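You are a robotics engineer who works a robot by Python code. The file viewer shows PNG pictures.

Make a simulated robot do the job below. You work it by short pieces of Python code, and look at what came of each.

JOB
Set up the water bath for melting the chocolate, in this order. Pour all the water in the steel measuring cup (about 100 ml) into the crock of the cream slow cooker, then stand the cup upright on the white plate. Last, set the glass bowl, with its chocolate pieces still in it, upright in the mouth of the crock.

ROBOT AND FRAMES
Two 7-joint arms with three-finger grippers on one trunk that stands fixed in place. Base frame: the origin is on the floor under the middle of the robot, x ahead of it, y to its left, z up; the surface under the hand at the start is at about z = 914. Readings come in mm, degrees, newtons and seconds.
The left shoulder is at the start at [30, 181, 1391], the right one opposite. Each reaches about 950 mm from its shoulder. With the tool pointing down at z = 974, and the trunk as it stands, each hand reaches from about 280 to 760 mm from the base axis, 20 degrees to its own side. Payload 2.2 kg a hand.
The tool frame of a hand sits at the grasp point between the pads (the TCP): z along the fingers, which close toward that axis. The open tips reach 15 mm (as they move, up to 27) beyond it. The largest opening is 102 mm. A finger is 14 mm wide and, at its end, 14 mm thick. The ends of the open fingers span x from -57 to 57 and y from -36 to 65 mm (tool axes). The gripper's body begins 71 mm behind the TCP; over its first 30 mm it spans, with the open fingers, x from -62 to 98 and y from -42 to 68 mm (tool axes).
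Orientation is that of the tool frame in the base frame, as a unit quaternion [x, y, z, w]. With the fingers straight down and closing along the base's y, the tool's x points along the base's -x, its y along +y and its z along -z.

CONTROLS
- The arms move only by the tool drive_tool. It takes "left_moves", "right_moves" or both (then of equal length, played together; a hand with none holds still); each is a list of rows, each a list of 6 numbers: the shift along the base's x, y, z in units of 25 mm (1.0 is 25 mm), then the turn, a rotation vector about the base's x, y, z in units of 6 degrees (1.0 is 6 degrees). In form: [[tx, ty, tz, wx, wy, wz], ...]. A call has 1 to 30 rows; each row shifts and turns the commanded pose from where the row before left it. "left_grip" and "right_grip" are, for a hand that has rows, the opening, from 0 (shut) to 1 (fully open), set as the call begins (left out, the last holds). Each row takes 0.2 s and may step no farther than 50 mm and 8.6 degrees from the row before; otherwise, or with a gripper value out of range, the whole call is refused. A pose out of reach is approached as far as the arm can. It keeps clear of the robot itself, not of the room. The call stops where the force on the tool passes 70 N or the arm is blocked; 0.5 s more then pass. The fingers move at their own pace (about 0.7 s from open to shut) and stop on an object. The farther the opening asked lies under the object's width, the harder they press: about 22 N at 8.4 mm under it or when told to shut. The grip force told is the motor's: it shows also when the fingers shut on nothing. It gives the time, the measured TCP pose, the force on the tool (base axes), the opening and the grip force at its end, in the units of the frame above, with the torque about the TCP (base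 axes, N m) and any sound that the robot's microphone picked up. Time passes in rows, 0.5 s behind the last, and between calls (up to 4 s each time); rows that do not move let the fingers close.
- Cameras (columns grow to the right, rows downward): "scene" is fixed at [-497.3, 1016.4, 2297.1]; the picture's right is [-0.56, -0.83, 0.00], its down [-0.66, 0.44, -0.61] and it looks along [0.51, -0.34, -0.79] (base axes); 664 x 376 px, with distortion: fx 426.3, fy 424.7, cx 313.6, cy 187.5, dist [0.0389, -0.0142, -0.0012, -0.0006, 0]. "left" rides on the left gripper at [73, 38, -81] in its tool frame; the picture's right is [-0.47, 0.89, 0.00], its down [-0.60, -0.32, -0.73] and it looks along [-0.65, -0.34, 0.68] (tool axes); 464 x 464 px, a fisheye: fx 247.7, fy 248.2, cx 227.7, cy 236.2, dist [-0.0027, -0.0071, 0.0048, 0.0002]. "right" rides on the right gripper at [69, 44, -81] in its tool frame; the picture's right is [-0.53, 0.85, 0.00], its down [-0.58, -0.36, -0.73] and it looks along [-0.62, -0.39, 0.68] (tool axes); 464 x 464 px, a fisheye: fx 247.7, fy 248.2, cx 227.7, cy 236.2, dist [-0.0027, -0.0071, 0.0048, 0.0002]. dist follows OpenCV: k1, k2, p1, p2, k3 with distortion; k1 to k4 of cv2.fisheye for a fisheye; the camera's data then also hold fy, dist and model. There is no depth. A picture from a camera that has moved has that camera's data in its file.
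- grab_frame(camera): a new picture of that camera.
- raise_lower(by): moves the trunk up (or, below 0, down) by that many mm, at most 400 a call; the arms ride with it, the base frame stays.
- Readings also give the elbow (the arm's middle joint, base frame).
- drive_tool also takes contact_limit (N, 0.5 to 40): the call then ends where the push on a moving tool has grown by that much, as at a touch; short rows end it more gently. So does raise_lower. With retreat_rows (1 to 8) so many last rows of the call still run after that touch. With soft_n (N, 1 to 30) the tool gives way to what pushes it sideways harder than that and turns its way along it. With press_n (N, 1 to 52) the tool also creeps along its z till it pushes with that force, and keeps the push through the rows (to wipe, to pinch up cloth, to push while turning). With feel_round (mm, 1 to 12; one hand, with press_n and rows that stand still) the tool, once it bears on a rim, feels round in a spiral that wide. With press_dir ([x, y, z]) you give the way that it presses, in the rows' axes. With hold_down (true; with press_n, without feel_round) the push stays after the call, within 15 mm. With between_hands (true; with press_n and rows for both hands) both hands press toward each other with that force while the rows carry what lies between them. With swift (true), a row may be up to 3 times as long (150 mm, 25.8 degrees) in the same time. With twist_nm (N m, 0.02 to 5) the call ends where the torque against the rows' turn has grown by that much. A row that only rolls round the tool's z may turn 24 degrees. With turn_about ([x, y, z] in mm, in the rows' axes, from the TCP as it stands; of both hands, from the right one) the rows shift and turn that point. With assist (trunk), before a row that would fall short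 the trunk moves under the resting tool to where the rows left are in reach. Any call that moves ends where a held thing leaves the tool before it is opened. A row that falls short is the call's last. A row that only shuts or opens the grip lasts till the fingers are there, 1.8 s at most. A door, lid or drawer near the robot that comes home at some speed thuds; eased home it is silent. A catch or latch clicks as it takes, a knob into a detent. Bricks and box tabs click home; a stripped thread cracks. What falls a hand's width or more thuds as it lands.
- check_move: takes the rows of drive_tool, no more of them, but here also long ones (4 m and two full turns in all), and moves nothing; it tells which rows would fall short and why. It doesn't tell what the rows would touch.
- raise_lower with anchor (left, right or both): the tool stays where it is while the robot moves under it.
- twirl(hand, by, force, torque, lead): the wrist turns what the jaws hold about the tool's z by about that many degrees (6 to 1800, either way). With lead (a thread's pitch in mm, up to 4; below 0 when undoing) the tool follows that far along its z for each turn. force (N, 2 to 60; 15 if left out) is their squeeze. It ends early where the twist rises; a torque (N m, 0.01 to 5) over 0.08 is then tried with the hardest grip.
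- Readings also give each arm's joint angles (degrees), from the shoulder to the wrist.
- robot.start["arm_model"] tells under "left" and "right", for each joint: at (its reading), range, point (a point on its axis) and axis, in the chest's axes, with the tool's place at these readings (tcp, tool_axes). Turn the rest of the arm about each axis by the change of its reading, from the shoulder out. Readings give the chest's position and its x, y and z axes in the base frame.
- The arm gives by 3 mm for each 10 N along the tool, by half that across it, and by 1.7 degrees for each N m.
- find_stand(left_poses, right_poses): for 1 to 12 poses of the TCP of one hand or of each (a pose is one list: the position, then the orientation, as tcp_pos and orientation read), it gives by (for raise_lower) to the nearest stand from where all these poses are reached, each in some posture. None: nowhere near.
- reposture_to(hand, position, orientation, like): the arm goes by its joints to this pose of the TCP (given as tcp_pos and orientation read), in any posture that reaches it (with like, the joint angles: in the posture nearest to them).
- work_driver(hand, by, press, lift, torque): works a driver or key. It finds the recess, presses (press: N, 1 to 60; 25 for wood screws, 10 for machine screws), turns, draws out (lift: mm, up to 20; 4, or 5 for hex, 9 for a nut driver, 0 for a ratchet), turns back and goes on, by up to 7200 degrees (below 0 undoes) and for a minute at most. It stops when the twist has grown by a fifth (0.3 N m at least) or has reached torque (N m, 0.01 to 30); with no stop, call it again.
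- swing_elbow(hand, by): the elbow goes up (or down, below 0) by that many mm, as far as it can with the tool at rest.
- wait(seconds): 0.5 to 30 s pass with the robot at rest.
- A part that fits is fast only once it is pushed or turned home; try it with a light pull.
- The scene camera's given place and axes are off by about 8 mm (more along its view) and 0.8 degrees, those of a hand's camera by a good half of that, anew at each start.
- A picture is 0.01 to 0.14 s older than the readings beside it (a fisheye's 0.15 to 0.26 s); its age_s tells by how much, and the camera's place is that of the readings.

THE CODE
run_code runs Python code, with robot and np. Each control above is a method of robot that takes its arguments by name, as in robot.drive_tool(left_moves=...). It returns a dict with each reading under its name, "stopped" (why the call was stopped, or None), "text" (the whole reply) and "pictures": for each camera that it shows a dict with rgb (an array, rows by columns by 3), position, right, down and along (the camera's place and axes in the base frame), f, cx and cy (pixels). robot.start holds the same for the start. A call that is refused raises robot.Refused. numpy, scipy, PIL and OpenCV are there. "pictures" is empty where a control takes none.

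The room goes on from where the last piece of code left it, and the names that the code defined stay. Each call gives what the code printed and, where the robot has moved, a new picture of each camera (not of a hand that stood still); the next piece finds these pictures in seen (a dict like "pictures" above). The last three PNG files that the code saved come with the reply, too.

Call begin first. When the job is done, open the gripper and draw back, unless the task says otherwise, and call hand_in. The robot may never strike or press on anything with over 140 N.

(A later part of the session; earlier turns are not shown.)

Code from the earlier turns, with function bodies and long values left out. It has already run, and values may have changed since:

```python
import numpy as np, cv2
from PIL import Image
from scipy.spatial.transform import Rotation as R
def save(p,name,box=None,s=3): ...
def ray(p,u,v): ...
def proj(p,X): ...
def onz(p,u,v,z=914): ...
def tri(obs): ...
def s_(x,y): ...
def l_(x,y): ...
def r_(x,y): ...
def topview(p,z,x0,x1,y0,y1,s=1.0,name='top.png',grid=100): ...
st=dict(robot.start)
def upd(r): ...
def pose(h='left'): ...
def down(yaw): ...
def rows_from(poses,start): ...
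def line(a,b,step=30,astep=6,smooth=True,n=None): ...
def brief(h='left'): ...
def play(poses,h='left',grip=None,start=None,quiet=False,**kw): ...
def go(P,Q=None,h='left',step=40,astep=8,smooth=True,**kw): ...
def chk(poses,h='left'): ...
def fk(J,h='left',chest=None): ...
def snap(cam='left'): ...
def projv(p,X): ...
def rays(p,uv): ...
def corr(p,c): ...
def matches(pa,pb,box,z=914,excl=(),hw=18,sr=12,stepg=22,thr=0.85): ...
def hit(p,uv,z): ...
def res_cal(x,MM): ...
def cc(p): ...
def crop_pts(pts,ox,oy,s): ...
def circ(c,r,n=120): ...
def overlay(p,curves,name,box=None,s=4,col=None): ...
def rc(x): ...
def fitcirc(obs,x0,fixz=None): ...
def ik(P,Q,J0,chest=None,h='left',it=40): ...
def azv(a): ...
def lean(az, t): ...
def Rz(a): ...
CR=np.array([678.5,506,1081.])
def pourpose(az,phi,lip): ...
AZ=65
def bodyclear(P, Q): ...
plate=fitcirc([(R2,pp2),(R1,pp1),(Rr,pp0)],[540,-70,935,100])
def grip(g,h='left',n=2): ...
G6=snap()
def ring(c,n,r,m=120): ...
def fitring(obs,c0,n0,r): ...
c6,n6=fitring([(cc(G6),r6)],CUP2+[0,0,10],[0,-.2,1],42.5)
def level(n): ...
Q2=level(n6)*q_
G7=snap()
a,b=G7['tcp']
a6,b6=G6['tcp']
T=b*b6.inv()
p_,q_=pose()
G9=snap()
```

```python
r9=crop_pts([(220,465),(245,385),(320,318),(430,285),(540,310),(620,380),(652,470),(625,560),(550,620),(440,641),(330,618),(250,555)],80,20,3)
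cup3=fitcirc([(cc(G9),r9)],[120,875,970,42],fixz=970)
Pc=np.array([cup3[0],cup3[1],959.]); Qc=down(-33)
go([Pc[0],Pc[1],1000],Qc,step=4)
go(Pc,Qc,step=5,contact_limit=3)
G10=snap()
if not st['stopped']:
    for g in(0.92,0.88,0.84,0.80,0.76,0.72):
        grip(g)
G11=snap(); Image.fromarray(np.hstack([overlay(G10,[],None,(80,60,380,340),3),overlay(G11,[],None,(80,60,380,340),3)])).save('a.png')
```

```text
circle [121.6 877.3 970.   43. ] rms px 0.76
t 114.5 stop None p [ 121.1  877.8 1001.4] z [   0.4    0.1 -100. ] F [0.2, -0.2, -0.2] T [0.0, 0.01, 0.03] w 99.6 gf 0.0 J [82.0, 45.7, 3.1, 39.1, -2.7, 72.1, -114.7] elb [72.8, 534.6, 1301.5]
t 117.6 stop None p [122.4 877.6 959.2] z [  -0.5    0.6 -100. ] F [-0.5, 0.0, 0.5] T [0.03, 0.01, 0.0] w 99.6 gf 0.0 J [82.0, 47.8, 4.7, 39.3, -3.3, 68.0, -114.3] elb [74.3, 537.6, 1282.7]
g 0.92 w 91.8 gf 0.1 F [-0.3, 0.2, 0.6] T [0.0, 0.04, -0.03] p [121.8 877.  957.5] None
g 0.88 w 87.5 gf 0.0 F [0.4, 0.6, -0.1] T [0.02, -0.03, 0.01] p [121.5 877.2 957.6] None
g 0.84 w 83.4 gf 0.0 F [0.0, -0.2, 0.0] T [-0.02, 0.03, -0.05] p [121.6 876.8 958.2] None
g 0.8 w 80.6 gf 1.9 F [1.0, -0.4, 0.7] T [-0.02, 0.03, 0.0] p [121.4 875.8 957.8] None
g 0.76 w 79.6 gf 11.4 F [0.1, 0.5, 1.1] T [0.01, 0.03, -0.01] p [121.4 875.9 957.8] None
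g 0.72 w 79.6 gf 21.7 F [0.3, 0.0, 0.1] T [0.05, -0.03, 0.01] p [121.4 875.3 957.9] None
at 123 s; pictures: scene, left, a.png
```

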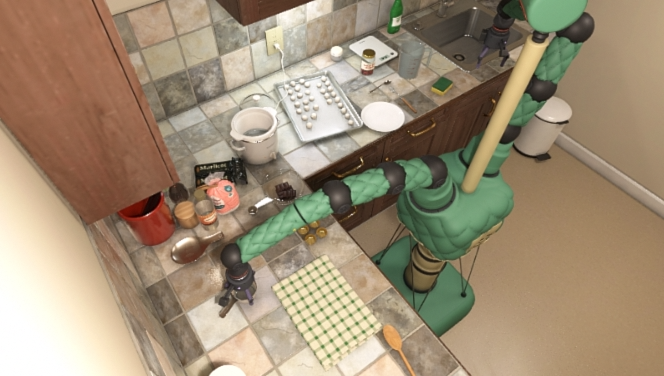

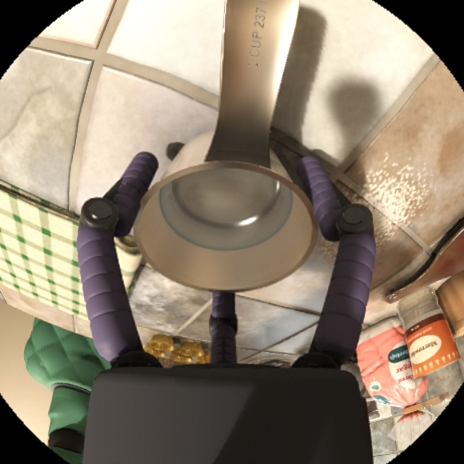

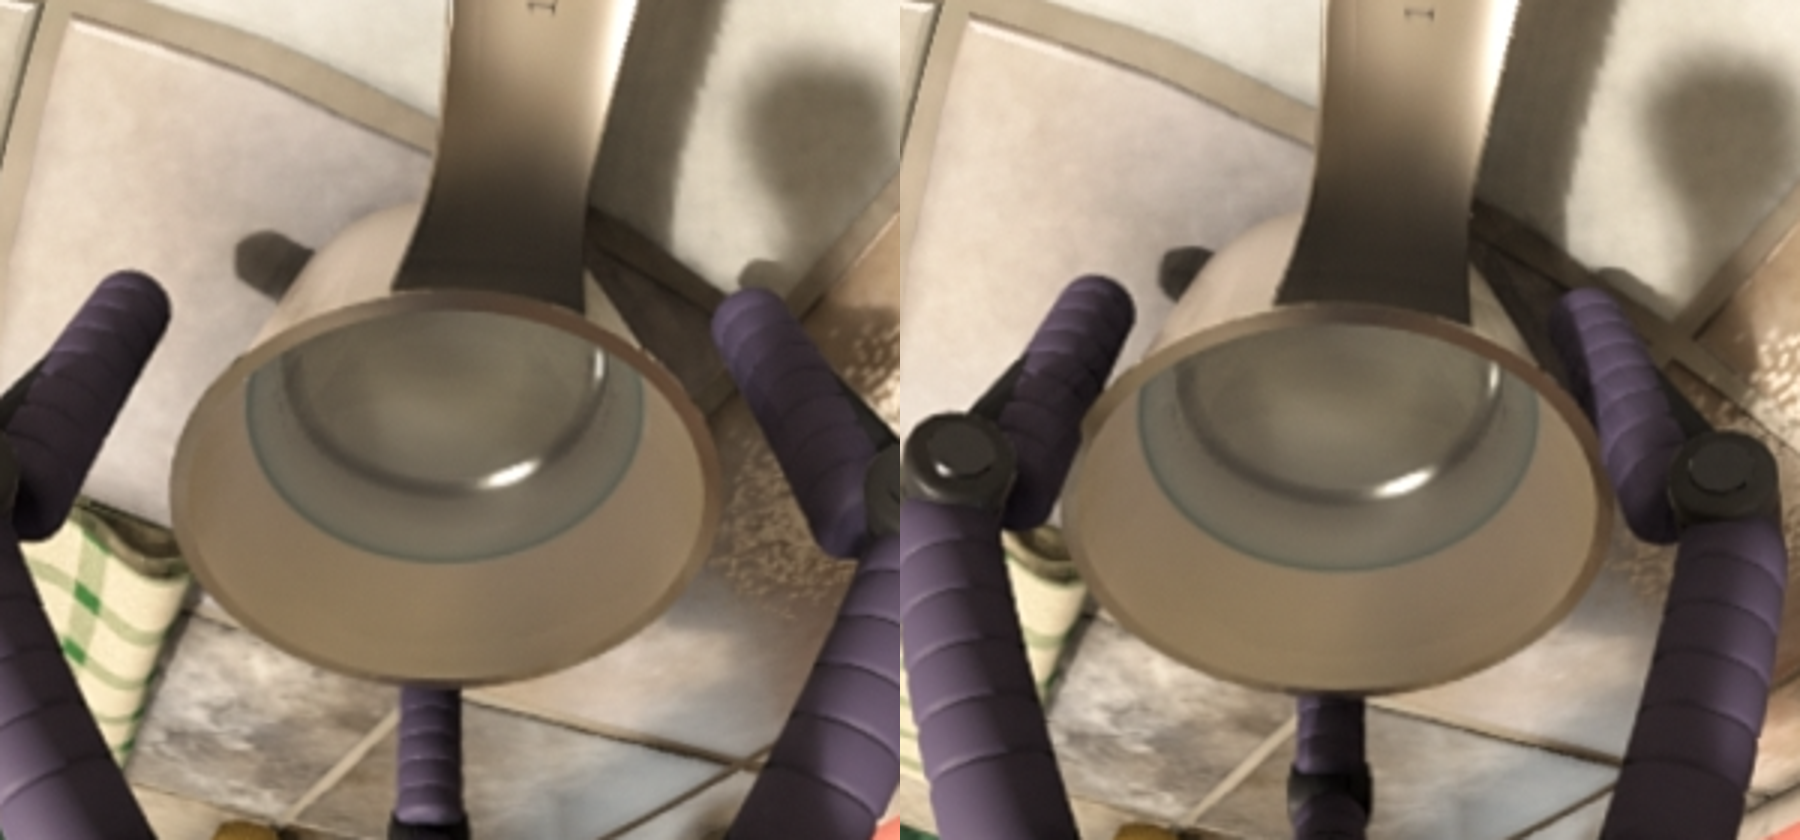

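```python
zgrip=pose()[0][2]
go(pose()[0]+[0,0,30],Qc,step=5); upd(robot.wait(seconds=3)); print('full',st['left_mean force'],st['left_gripper_width'],st['left_gripper_force'])
G12=snap(); Image.fromarray(np.hstack([overlay(G11,[],None,(80,60,380,340),3),overlay(G12,[],None,(80,60,380,340),3)])).save('a.png')
```

```text
t 125.4 stop None p [120.7 875.8 987.3] z [  -0.4   -0.1 -100. ] F [-0.8, 0.3, -2.5] T [-0.02, 0.02, 0.01] w 79.6 gf 21.4 J [81.9, 46.6, 3.5, 39.0, -3.1, 71.3, -114.0] elb [75.1, 540.4, 1293.6]
full [0.06, 0.1, -1.89] 79.6 21.6
at 128 s; pictures: scene, left, a.png
```

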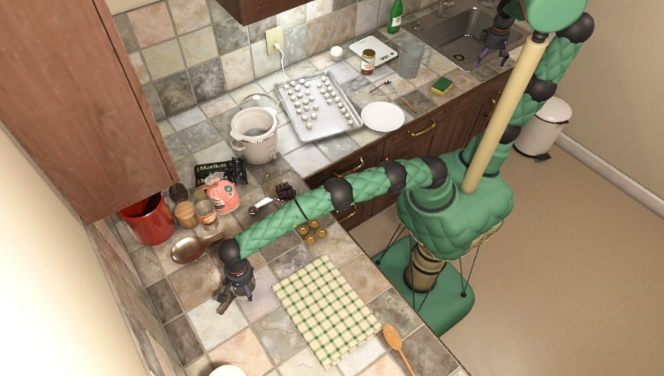

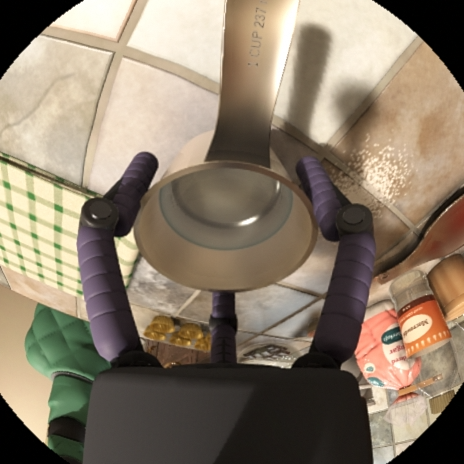

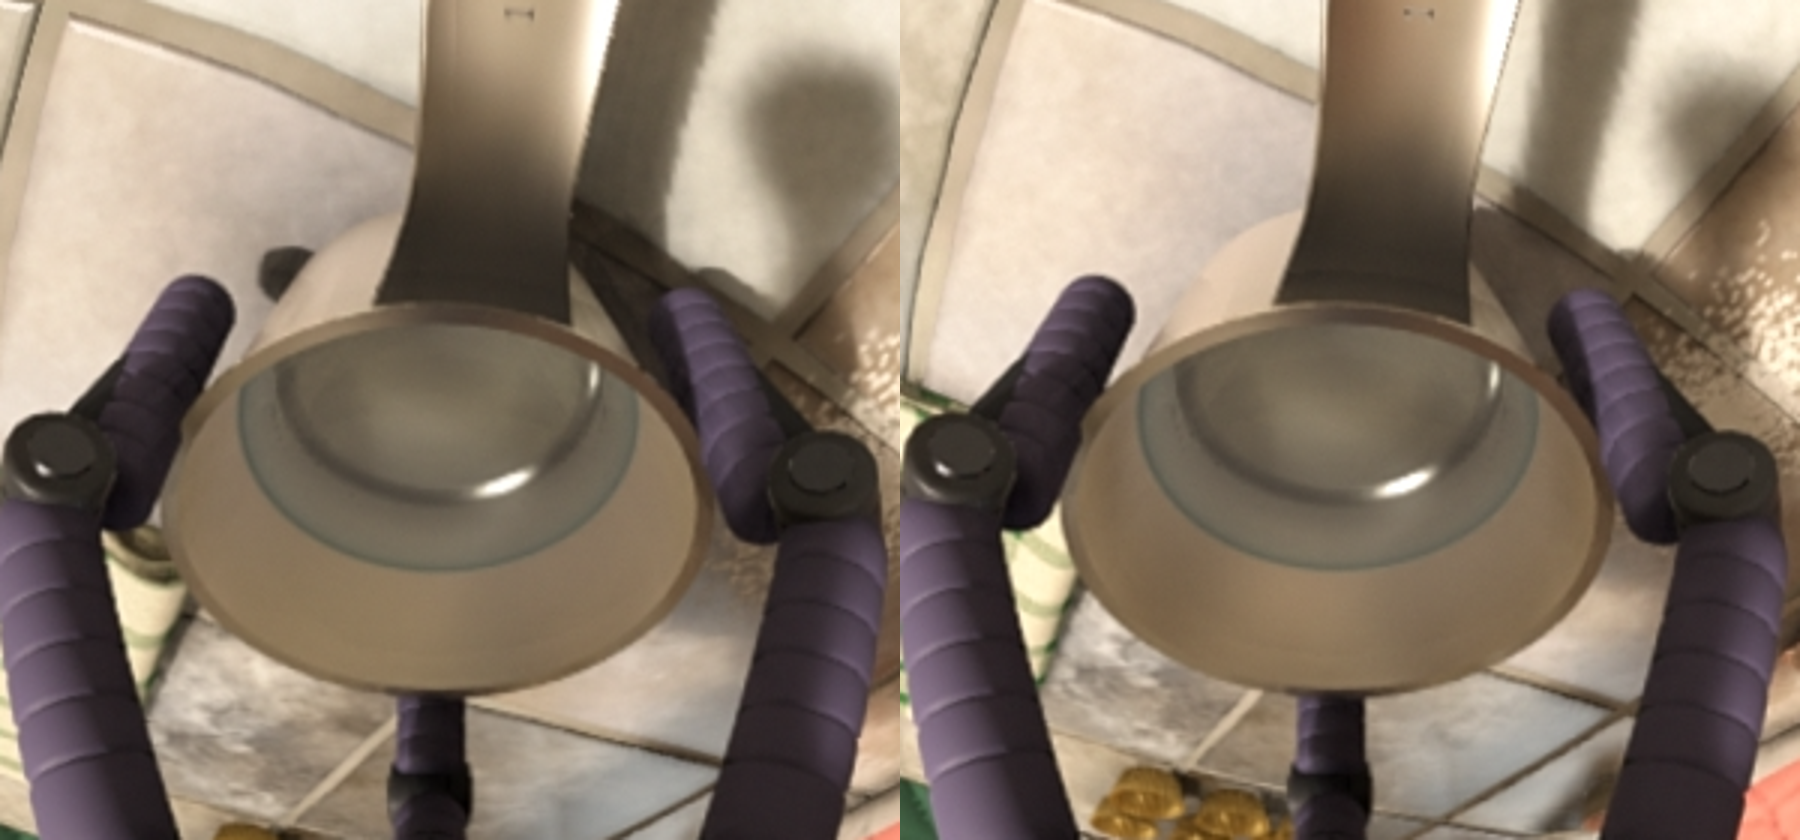

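```python
LIP=np.array([0,-42,-12.])
def pp(phi,h,off=5,az=AZ):
    Q=lean(az,phi)*down(az-90); return CR+off*azv(az)+[0,0,h]-Q.apply(LIP),Q
a=np.radians(np.arange(0,360,10))
def cyl(r,z,c=(0,0)): return np.c_[c[0]+r*np.cos(a),c[1]+r*np.sin(a),np.full(len(a),z)]
cloud=[cyl(45,-s) for s in range(71,280,8)]+[cyl(42.5-9*t/56,-12+t) for t in range(0,57,7)]
for f in(90,210,330):
    u=azv(f)[:2]
    cloud+=[cyl(8,z,u*48) for z in range(-25,22,8)]+[cyl(10,z,u*58) for z in range(-75,-20,8)]
cloud=np.vstack(cloud)
def clear(P,Q,cl=None):
    X=P+Q.apply(cloud if cl is None else cl); d=X[:,:2]-CR[:2]; r=np.linalg.norm(d,axis=1); an=np.degrees(np.arctan2(d[:,1],d[:,0]))
    ro=np.where(np.abs((an-97+90)%180-90)<32,120,95)
    dr=np.maximum(np.maximum(72-r,r-ro),0); dz=np.maximum(X[:,2]-CR[2],0); return np.hypot(dr,dz).min()
HH={}
for phi in range(0,121,10):
    h=next(h for h in range(20,200,2) if clear(*pp(phi,h))>=18); HH[phi]=h
print(HH)
def hof(phi): return float(np.interp(phi,[0,20,30,45,75,85,95,105,115,125],[85,62,48,30,28,30,45,66,90,120]))
print([round(clear(*pp(f,hof(f)))) for f in range(0,121,5)])
go([120,760,1120],down(-30),step=18)
go([400,560,1180],down(-25),step=22)
go([600,470,1180],down(-25),step=18); upd(robot.wait(seconds=2)); print(st['left_mean force'])
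print(chk([pp(f,hof(f)) for f in range(15,116,5)]))
K4=snap(); overlay(cc(K4),[circ(CR,81.4),circ(CR,92)],'a.png',None,2.4);
```

```text
{0: 74, 10: 66, 20: 58, 30: 52, 40: 46, 50: 40, 60: 34, 70: 26, 80: 20, 90: 22, 100: 44, 110: 68, 120: 96}
[29, 28, 26, 24, 22, 19, 16, 13, 11, 9, 11, 13, 16, 18, 21, 24, 30, 34, 34, 31, 31, 29, 28, 27, 26]
t 132.3 stop None p [ 119.   760.5 1121.1] z [   0.7   -0.6 -100. ] F [-0.5, 0.5, -1.5] T [0.01, 0.06, 0.0] w 79.6 gf 21.9 J [79.9, 11.7, 12.3, 70.6, -3.3, 65.9, -109.3] elb [57.4, 432.8, 1457.7]
t 137.7 stop None p [ 401.   558.9 1178.3] z [  -0.1    0.6 -100. ] F [0.4, -0.7, -0.9] T [-0.02, -0.02, -0.01] w 79.6 gf 21.1 J [37.0, 4.3, 15.6, 78.8, -17.3, 69.4, -58.2] elb [120.3, 367.1, 1495.1]
t 142.1 stop None p [ 601.5  471.7 1181.4] z [  -0.2   -0.2 -100. ] F [-0.6, 0.4, -1.6] T [-0.01, 0.0, 0.01] w 79.6 gf 21.5 J [19.0, 33.3, 7.4, 49.9, -19.0, 83.0, -42.2] elb [270.9, 354.4, 1417.3]
[-0.14, -0.11, -1.91]
left hand would fall short: row 1 (row 1: the arm is stretched; short by 17.0 mm and 2.0 degrees; another posture of the arm reaches the last pose; with assist the robot looks for a place from which the rows are in reach)
at 144 s; pictures: scene, left, a.png
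```

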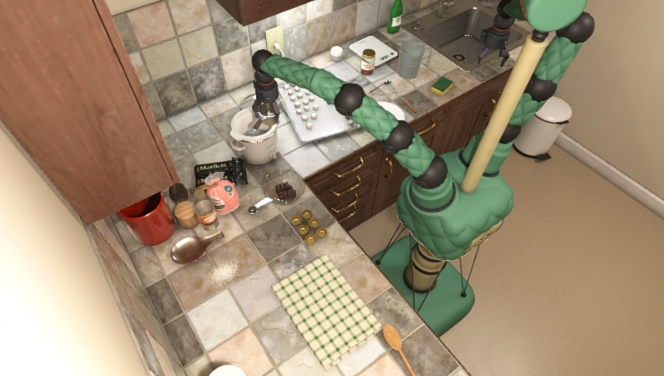

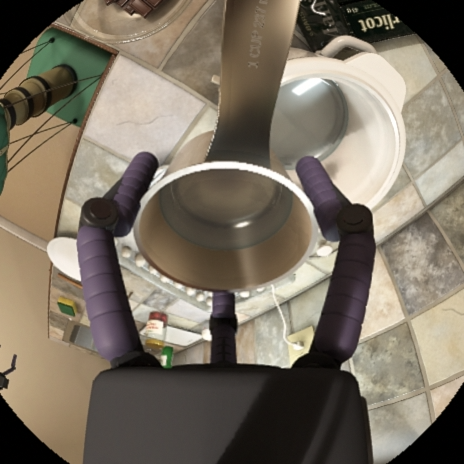

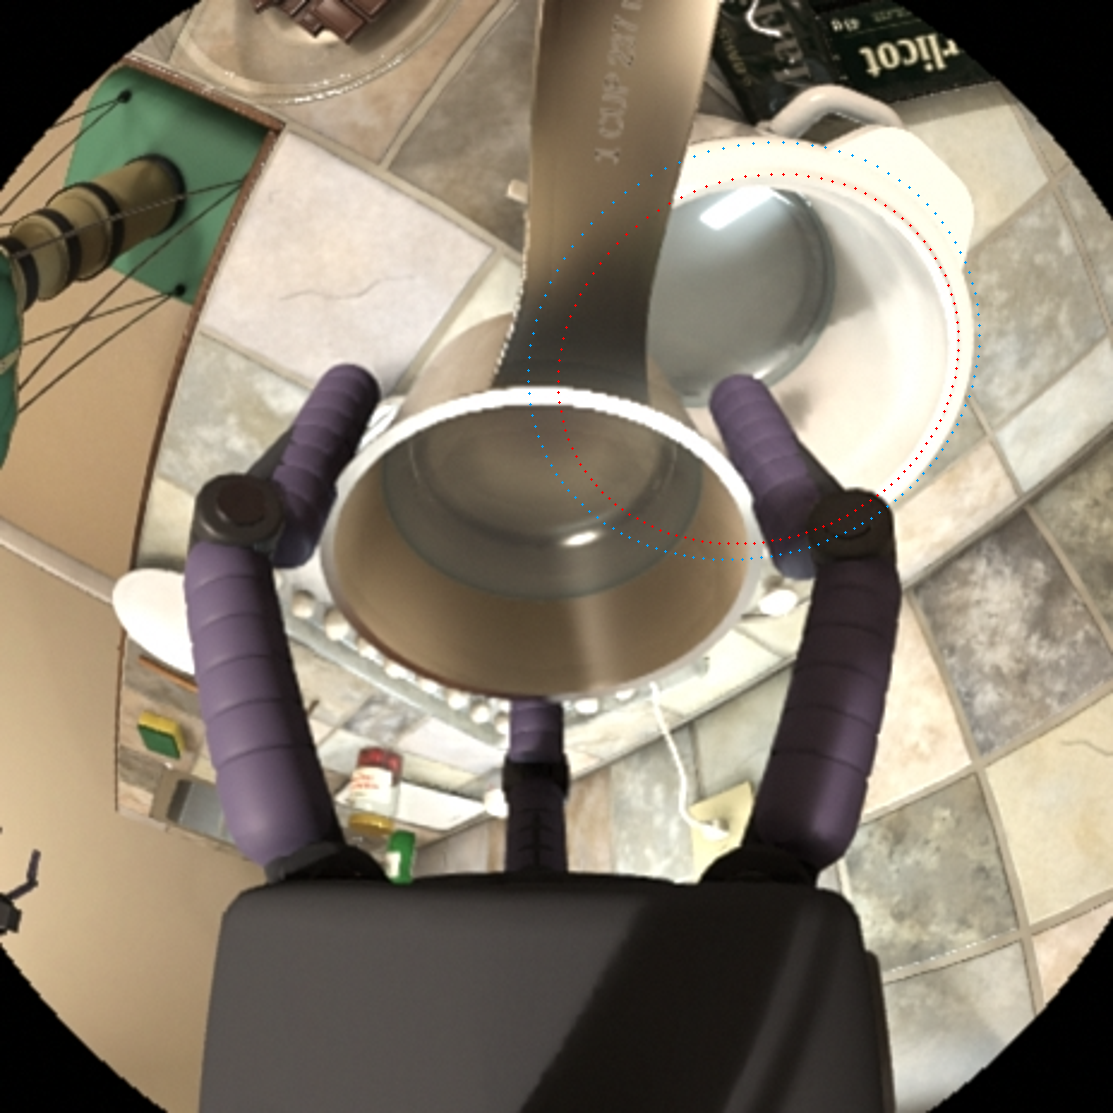

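```python
def hof(phi): return float(np.interp(phi,[0,20,30,45,60,75,85,95,105,115,125],[85,62,52,42,33,28,28,40,62,88,118]))
path=line(pose(),pp(18,72,-18),8,2)
print(chk(path[:30]),min(clear(*x) for x in path))
play(path,contact_limit=5)
go(*pp(25,hof(25),3),step=6,astep=1.5,contact_limit=5); robot.wait(seconds=0.5)
K5=snap(); P_,Q_=pose(); lipw=P_+Q_.apply(LIP); print(lipw)
overlay(cc(K5),[circ(CR,81.4),circ(CR,92),np.array([lipw-[0,0,t] for t in range(0,160,5)])],'a.png',None,2.4);
```

```text
every row is in reach 37.30462374743772
t 149.8 stop None p [ 687.9  528.  1153.2] z [ 13.3  27.8 -95.1] F [0.1, 0.2, -1.5] T [0.03, 0.01, -0.01] w 79.6 gf 20.7 J [17.9, 49.9, 2.3, 33.3, -32.3, 75.7, -41.5] elb [328.5, 340.9, 1351.6]
t 151.8 stop None p [ 699.4  547.8 1144.8] z [ 17.7  38.5 -90.6] F [-0.2, -0.4, -0.6] T [0.0, -0.01, -0.02] w 79.6 gf 21.2 J [18.1, 47.8, 5.4, 36.0, -38.8, 68.2, -37.6] elb [327.6, 342.1, 1353.0]
[ 681.2  508.7 1137.9]
at 152 s; pictures: scene, left, a.png
```

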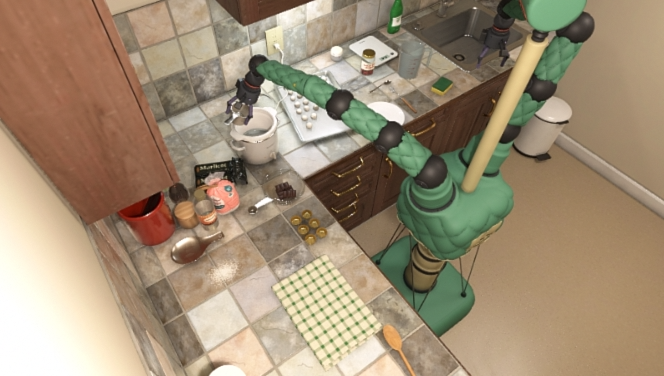

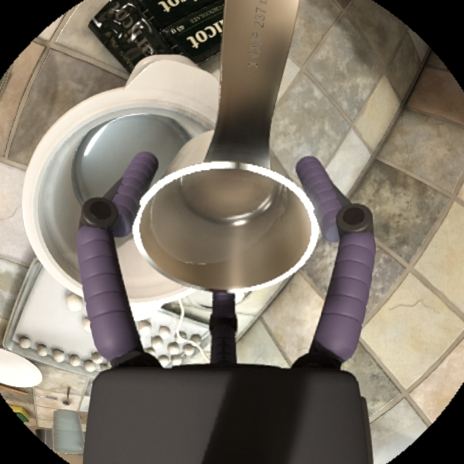

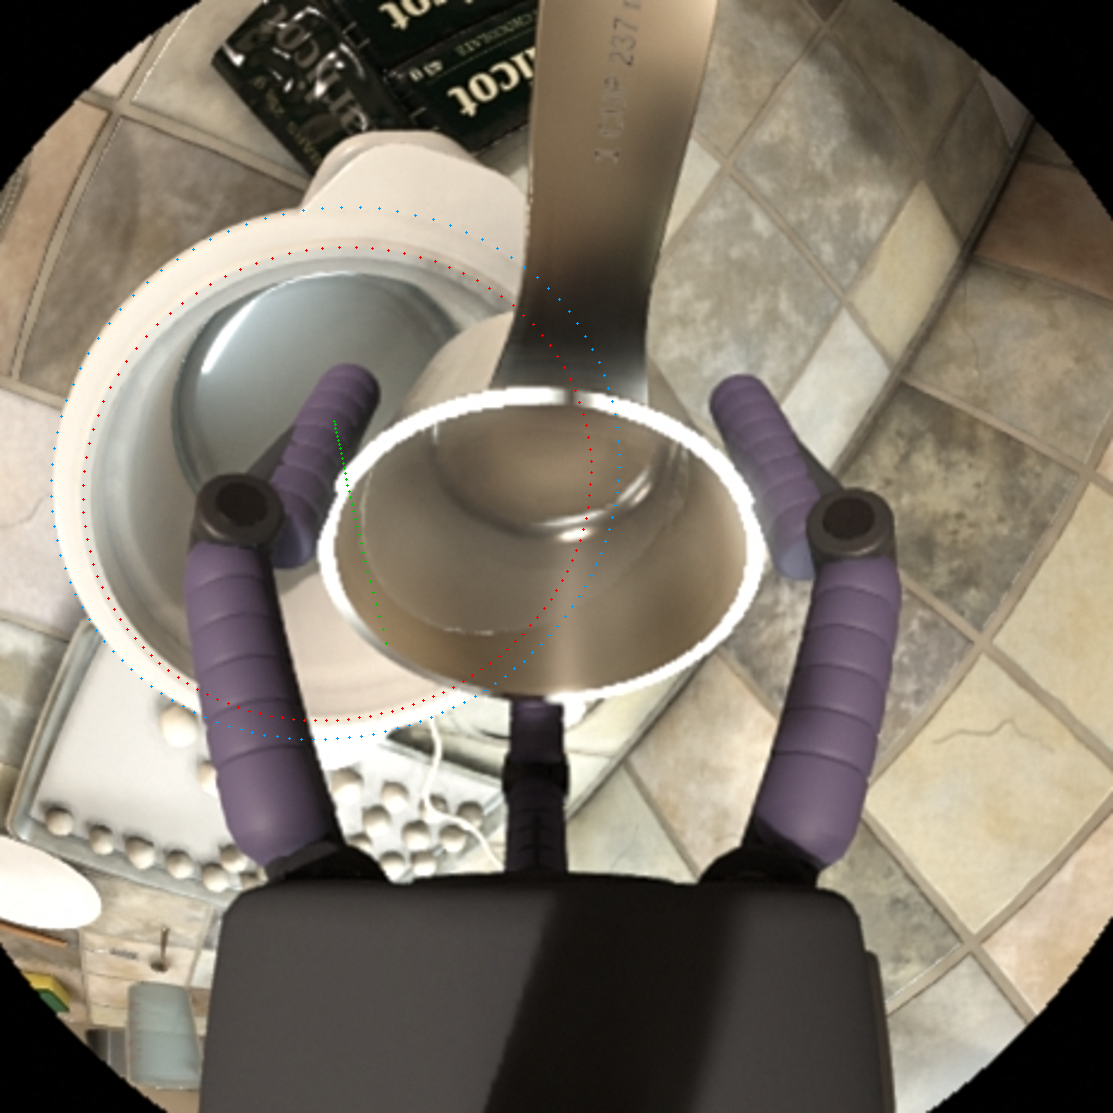

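```python
r=play([pp(f,hof(f),3) for f in np.linspace(25,60,29)[1:]],contact_limit=6)
K6=snap(); S6=snap('scene'); print(r['text'][:400])
save(K6,'a.png',(0,60,340,400),3); save(S6,'b.png',(200,60,340,180),7)
upd(robot.wait(seconds=1)); print(st['left_mean force'])
```

```text
t 159.6 stop None p [ 690.8  538.6 1146.8] z [ 36.8  78.6 -49.6] F [-0.1, 0.2, -1.5] T [0.0, 0.0, -0.02] w 79.6 gf 21.1 J [13.9, 25.5, 33.1, 55.5, -94.0, 52.7, 13.3] elb [282.4, 320.2, 1387.2]
t: 159.6
left_tcp_pos: [690.8, 538.6, 1146.8]
left_orientation: [0.189, 0.844, 0.49, 0.108]
left_contact_force: [-0.1, 0.2, -1.5]
left_wrist_torque: [0.0, 0.0, -0.02]
left_gripper_width: 79.6
left_gripper_force: 21.1
left_joint angles: [13.9, 25.5, 33.1, 55.5, -94.0, 52.7, 13.3]
left_elbow: [282.4, 320.2, 1387.2]
right_tcp_pos: [331.0, -428.8, 1201.7]
right_orientation: [-0.002, 1.0, -0.002, 0.001
[-0.23, -0.04, -1.2]
at 163 s; pictures: scene, left, a.png, b.png
```

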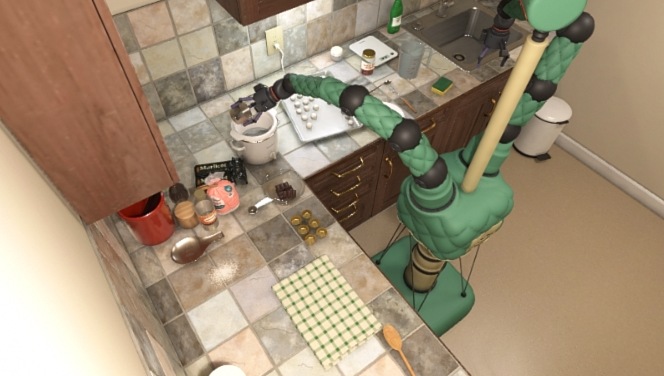

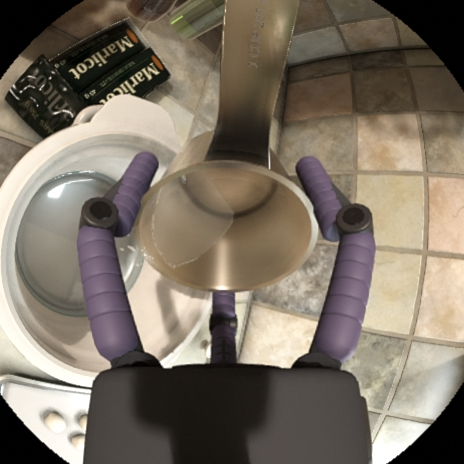

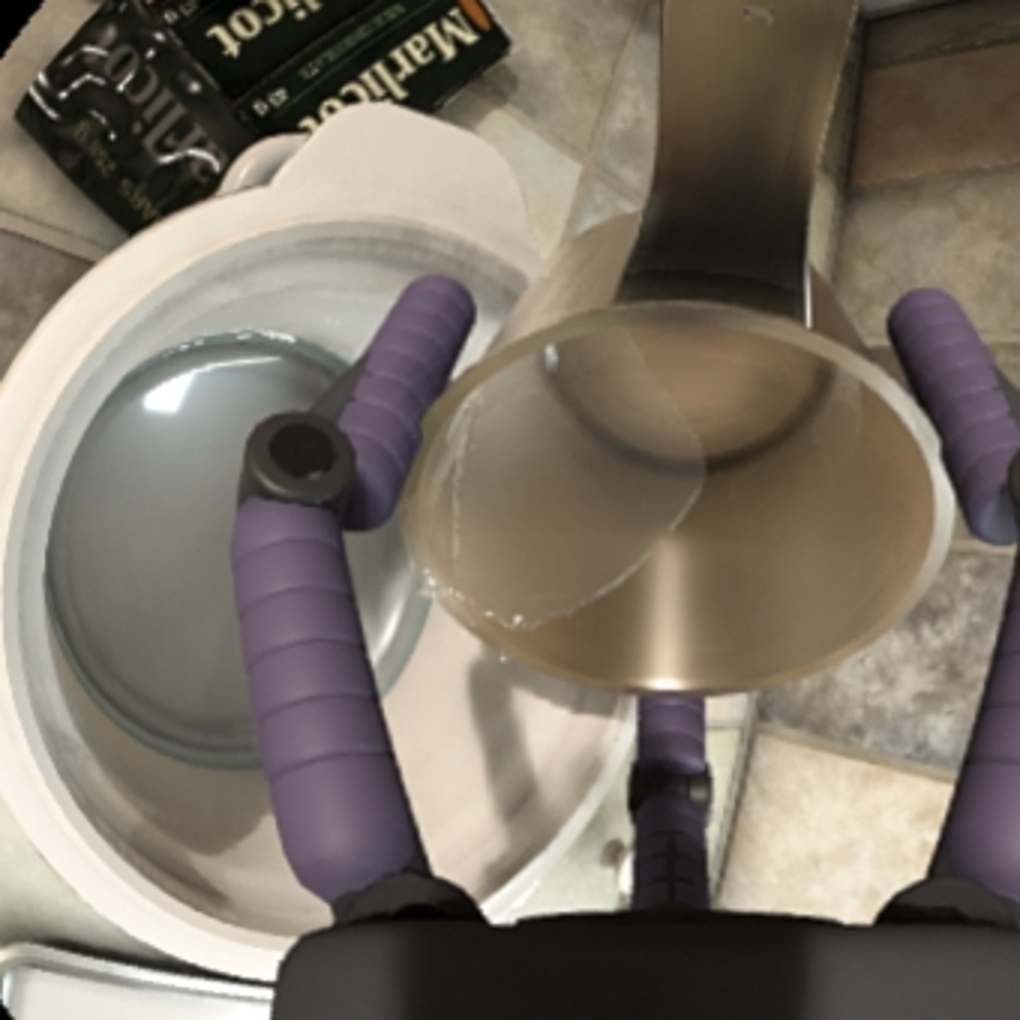

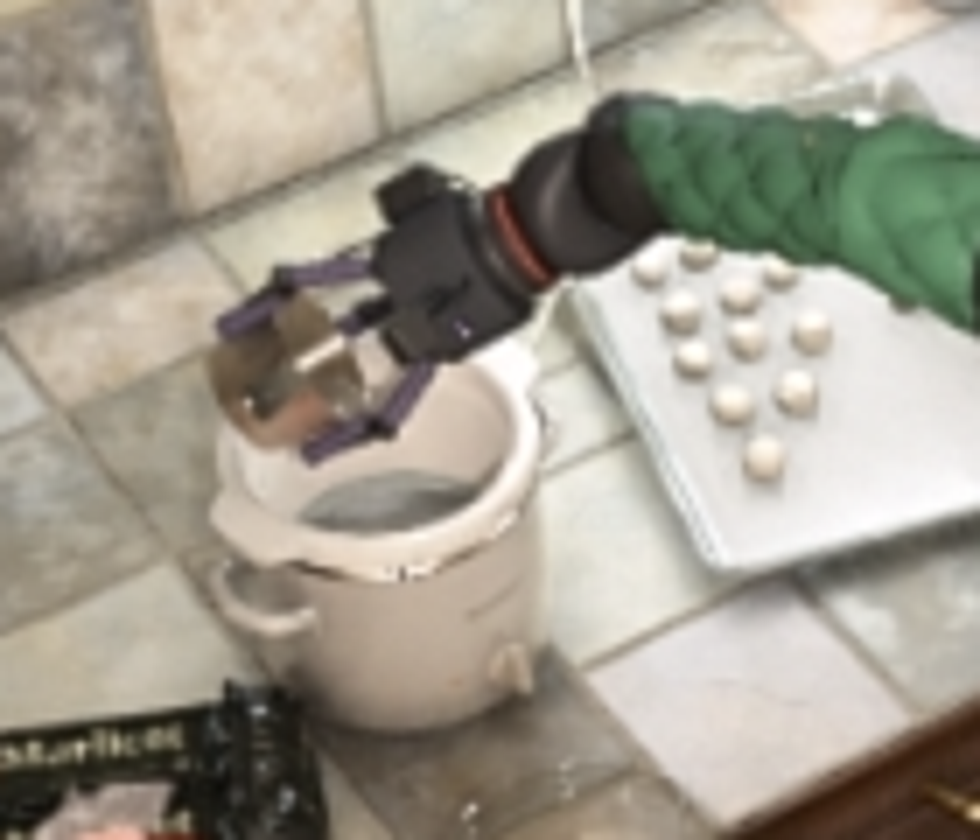

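```python
r=play([pp(f,hof(f),3) for f in np.linspace(60,92,26)[1:]],contact_limit=6)
upd(robot.wait(seconds=1.5)); print(st['left_mean force']); K7=snap()
if not r['stopped']:
    r=play([pp(f,hof(f),3) for f in np.linspace(92,112,15)[1:]],contact_limit=6)
    upd(robot.wait(seconds=4)); print(st['left_mean force'])
K8=snap(); S8=snap('scene')
Image.fromarray(np.hstack([overlay(K7,[],None,(0,100,340,440),2.8),overlay(K8,[],None,(0,100,340,440),2.8)])).save('a.png'); save(S8,'b.png',(200,60,340,180),7)
```

```text
t 169.4 stop None p [ 684.   515.5 1155.7] z [42.6 90.4  2.7] F [-0.1, -0.2, -1.1] T [-0.01, -0.04, 0.03] w 79.4 gf 21.0 J [13.6, 25.7, 47.5, 53.8, -131.7, 73.4, 42.0] elb [294.8, 304.9, 1343.7]
[0.07, -0.02, -0.74]
t 174.6 stop None p [ 677.2  505.7 1207.6] z [38.6 84.3 37.5] F [0.1, -0.2, -0.6] T [0.0, 0.01, -0.01] w 79.4 gf 20.7 J [14.8, 28.5, 49.6, 50.2, -147.3, 88.5, 45.7] elb [300.6, 305.2, 1320.5]
[-0.03, 0.08, -0.74]
at 179 s; pictures: scene, left, a.png, b.png
```

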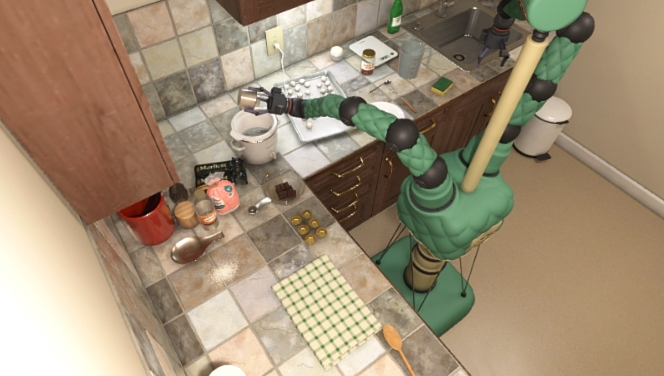

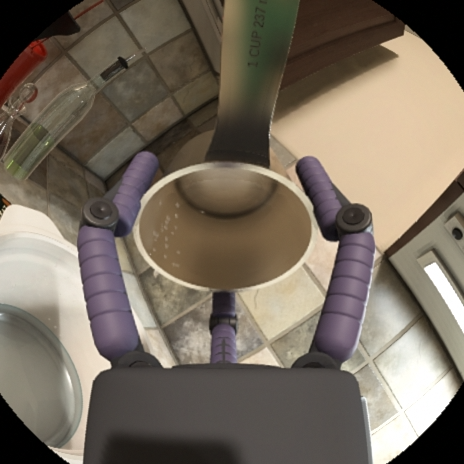

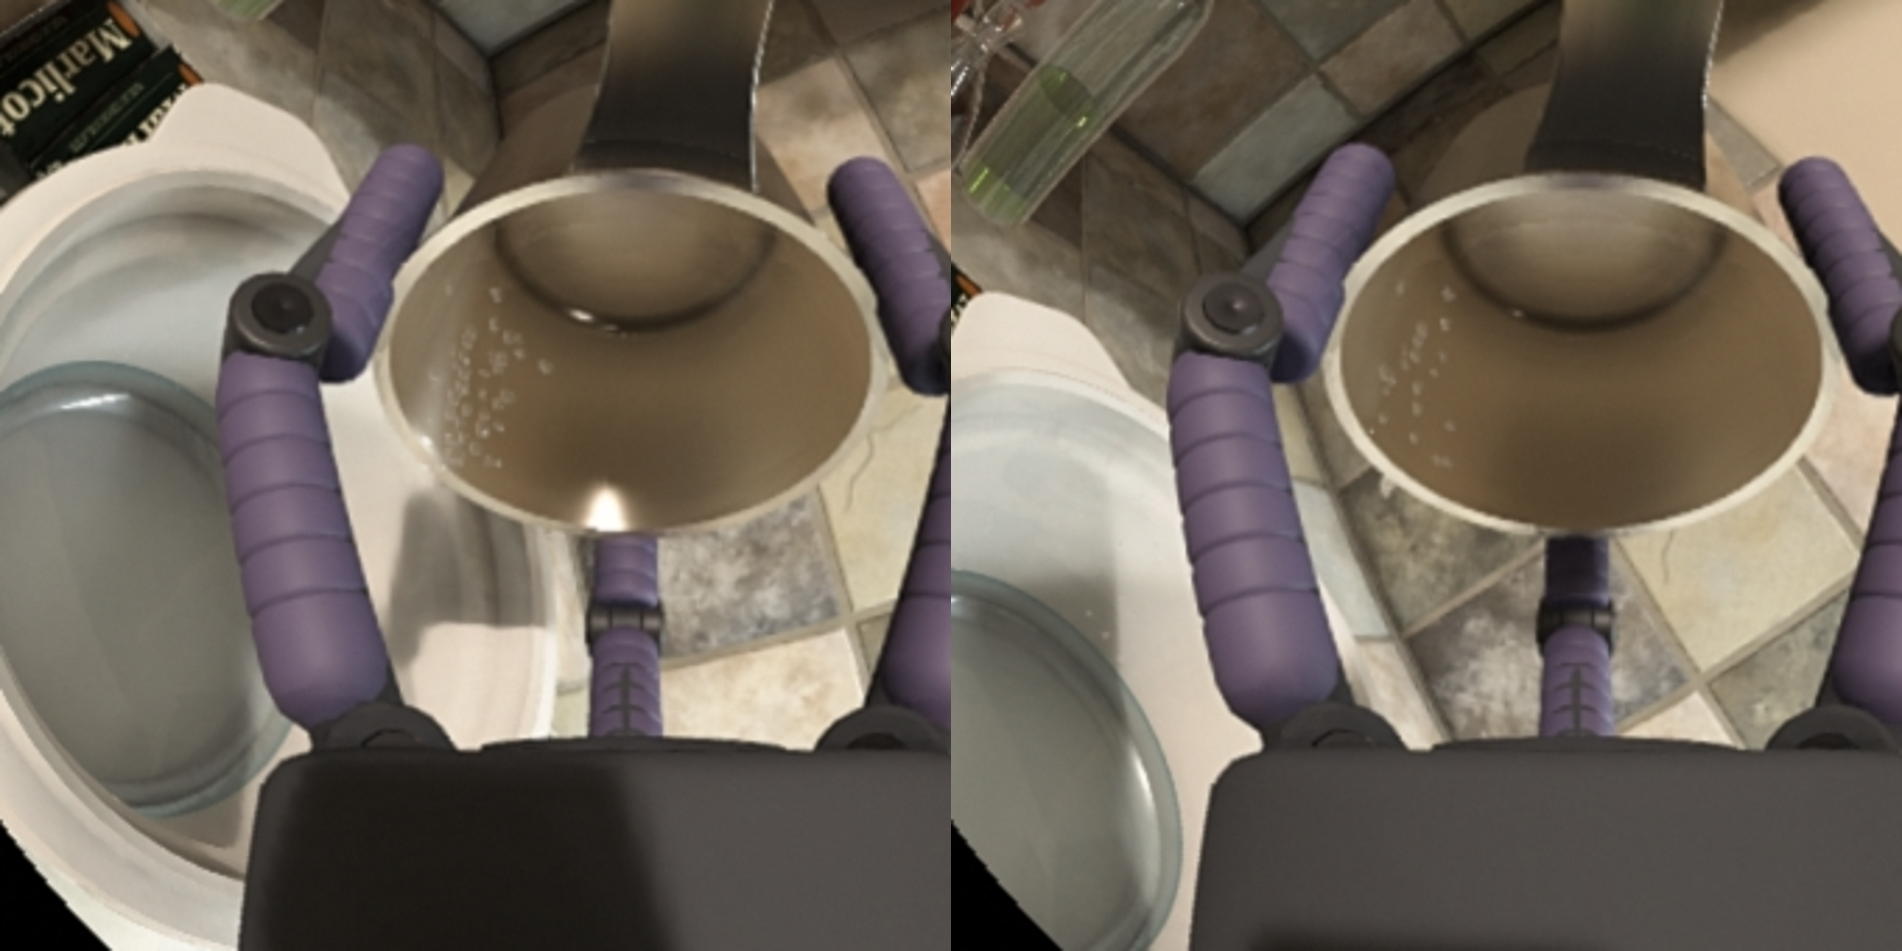

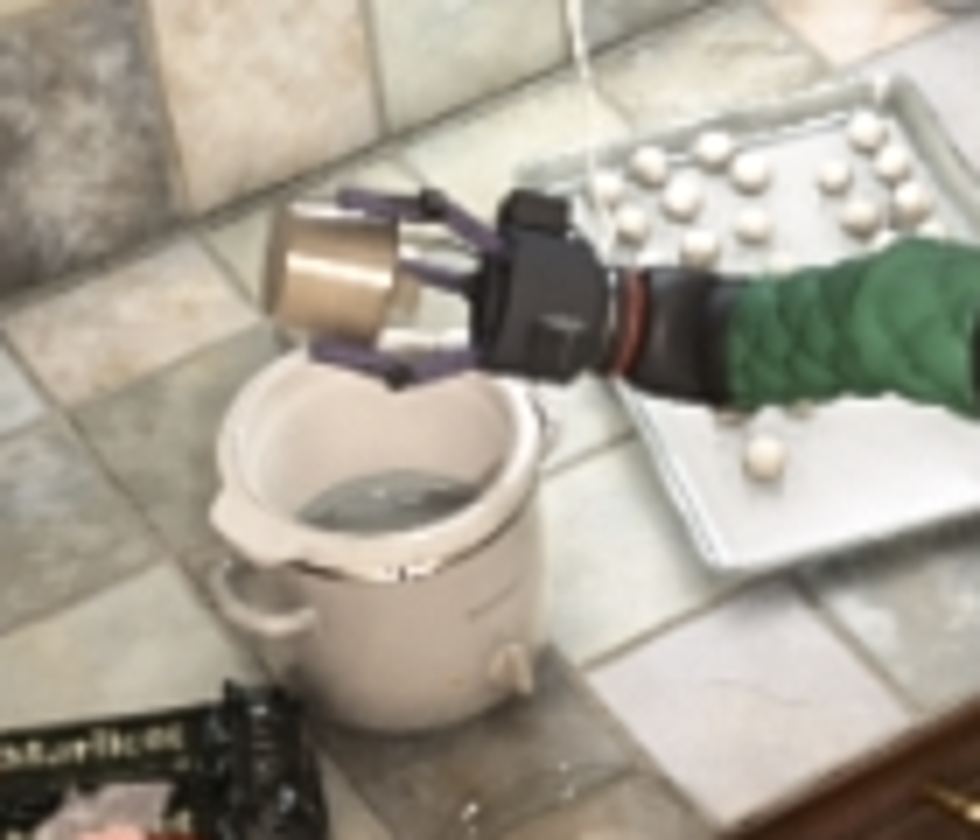

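```python
ps=[pp(f,hof(f),3) for f in np.linspace(112,120,7)[1:]]; print(chk(ps))
play(ps,contact_limit=6); upd(robot.wait(seconds=8)); print(st['left_mean force']); K9=snap()
play([pp(f,max(hof(f),60),3) for f in np.linspace(120,30,28)[1:]])
robot.wait(seconds=1.5); K10=snap()
Image.fromarray(np.hstack([overlay(K9,[],None,(0,100,340,440),2.8),overlay(K10,[],None,(0,60,340,400),2.8)])).save('a.png')
```

```text
every row is in reach
t 180.3 stop None p [ 676.4  498.5 1224.3] z [37.2 78.3 49.8] F [-0.9, -0.4, -0.7] T [-0.04, 0.01, 0.0] w 79.4 gf 21.1 J [15.7, 30.2, 49.5, 48.3, -153.7, 93.1, 46.0] elb [306.2, 308.5, 1312.6]
[0.09, 0.02, -0.58]
t 194.3 stop None p [ 697.5  546.1 1152.3] z [ 20.8  45.3 -86.7] F [0.0, -0.2, 0.0] T [0.01, -0.06, 0.02] w 79.4 gf 20.9 J [17.2, 42.7, 9.3, 40.9, -44.6, 63.4, -32.1] elb [317.8, 340.9, 1371.2]
at 196 s; pictures: scene, left, a.png
```

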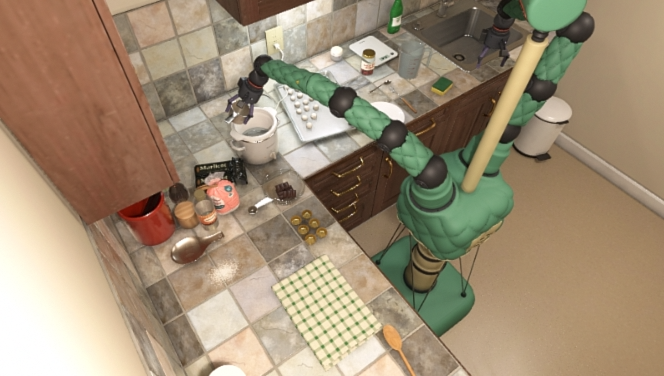

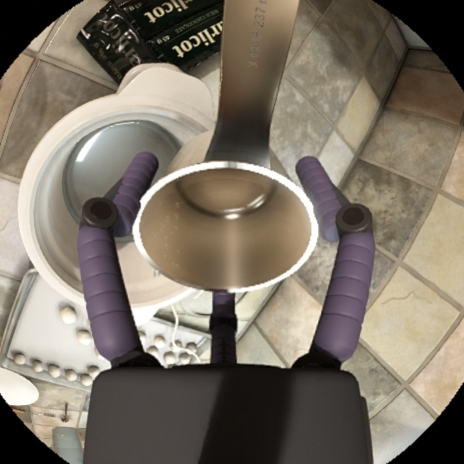

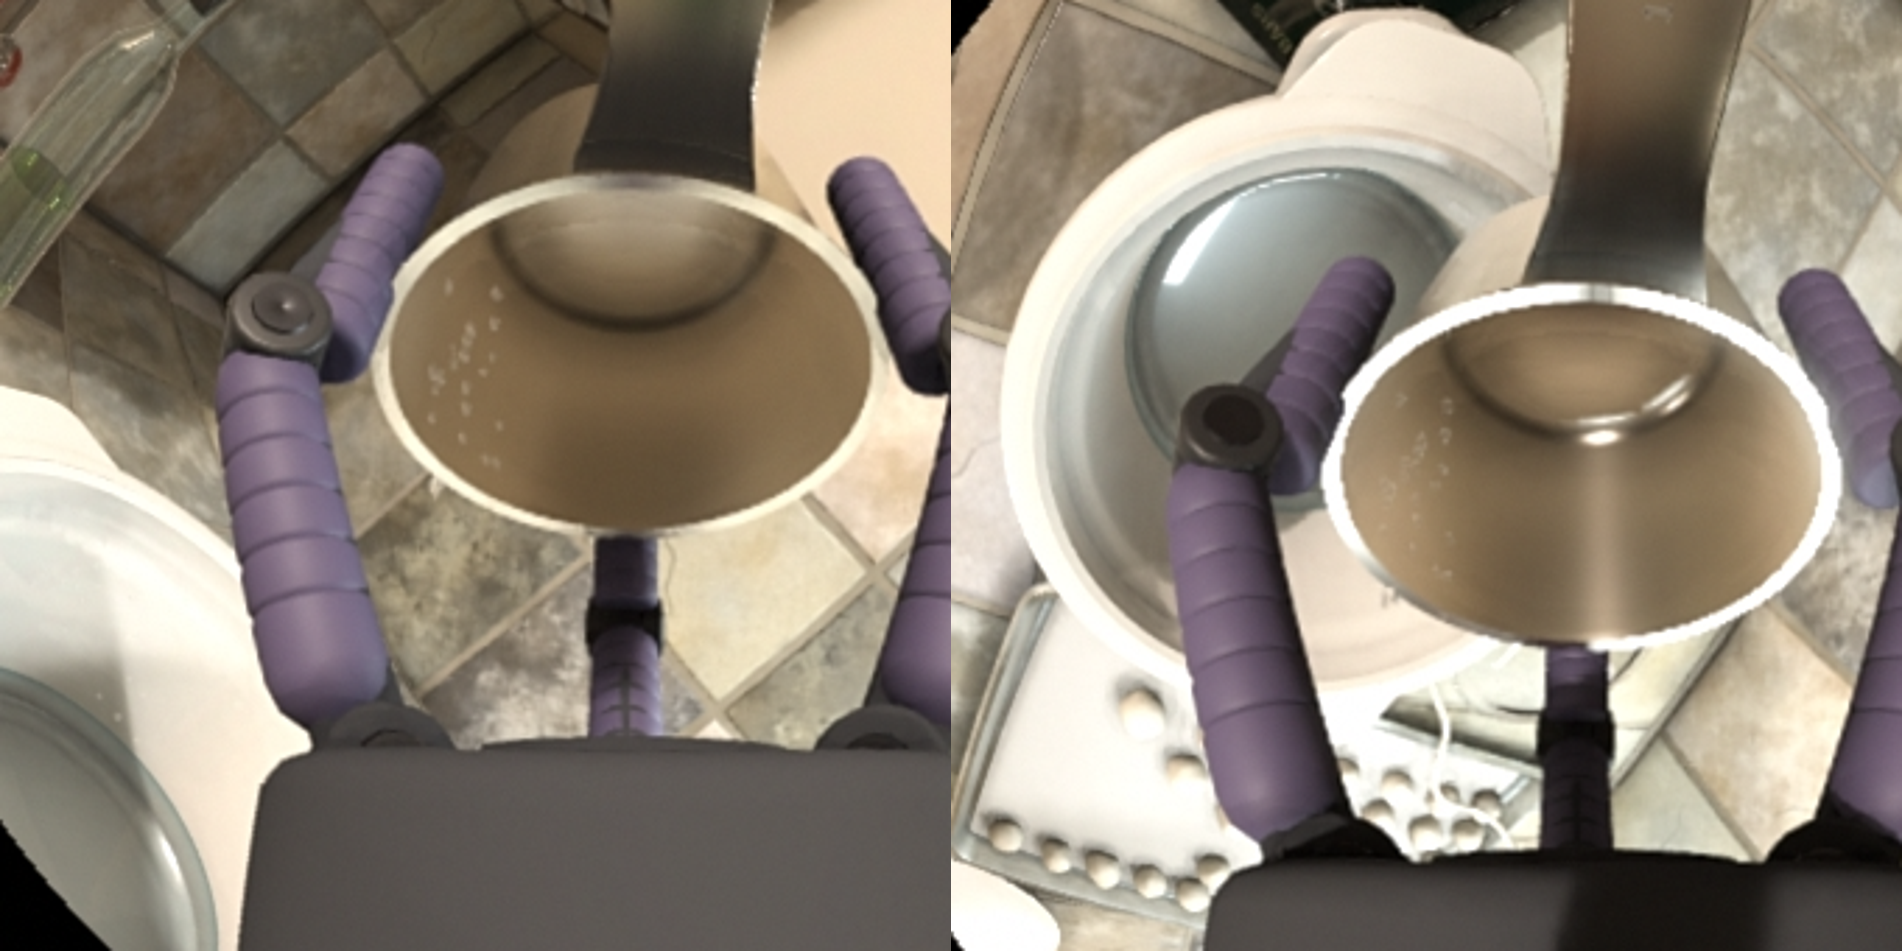

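```python
go([590,460,1190],down(-25),step=20,astep=4)
PL=np.array([524,-69.])
print(chk([([470,200,1130],down(-80)),([*PL,1040],down(-130)),([*PL,960],down(-130))]))
go([470,200,1130],down(-80),step=30,astep=6)
go([*PL,1040],down(-130),step=30,astep=6); upd(robot.wait(seconds=1)); print(st['left_mean force'])
N1=snap(); overlay(cc(N1),[circ(plate[:3],plate[3])],'a.png',None,2.4);
```

```text
t 198.5 stop None p [ 589.8  462.3 1187.9] z [  -0.1    0.4 -100. ] F [-0.5, -0.4, -1.2] T [-0.01, -0.01, 0.01] w 79.4 gf 20.7 J [18.3, 29.6, 9.2, 53.1, -19.4, 81.9, -41.5] elb [254.7, 348.0, 1431.7]
every row is in reach
t 202.1 stop None p [ 468.9  198.6 1131.6] z [  -0.7   -0.5 -100. ] F [-0.3, -0.7, -1.4] T [0.02, 0.01, -0.01] w 79.4 gf 20.3 J [-5.4, 2.2, 27.2, 94.8, -22.8, 60.1, -62.2] elb [163.5, 284.1, 1504.1]
t 206.3 stop None p [ 525.8  -70.3 1040.4] z [   0.4   -0.3 -100. ] F [0.4, -0.3, -1.3] T [0.0, 0.04, 0.02] w 79.4 gf 20.2 J [-27.9, 34.2, 27.1, 74.2, -21.4, 55.6, -88.0] elb [283.4, 128.4, 1435.5]
[-0.04, 0.14, -0.87]
at 207 s; pictures: scene, left, a.png
```

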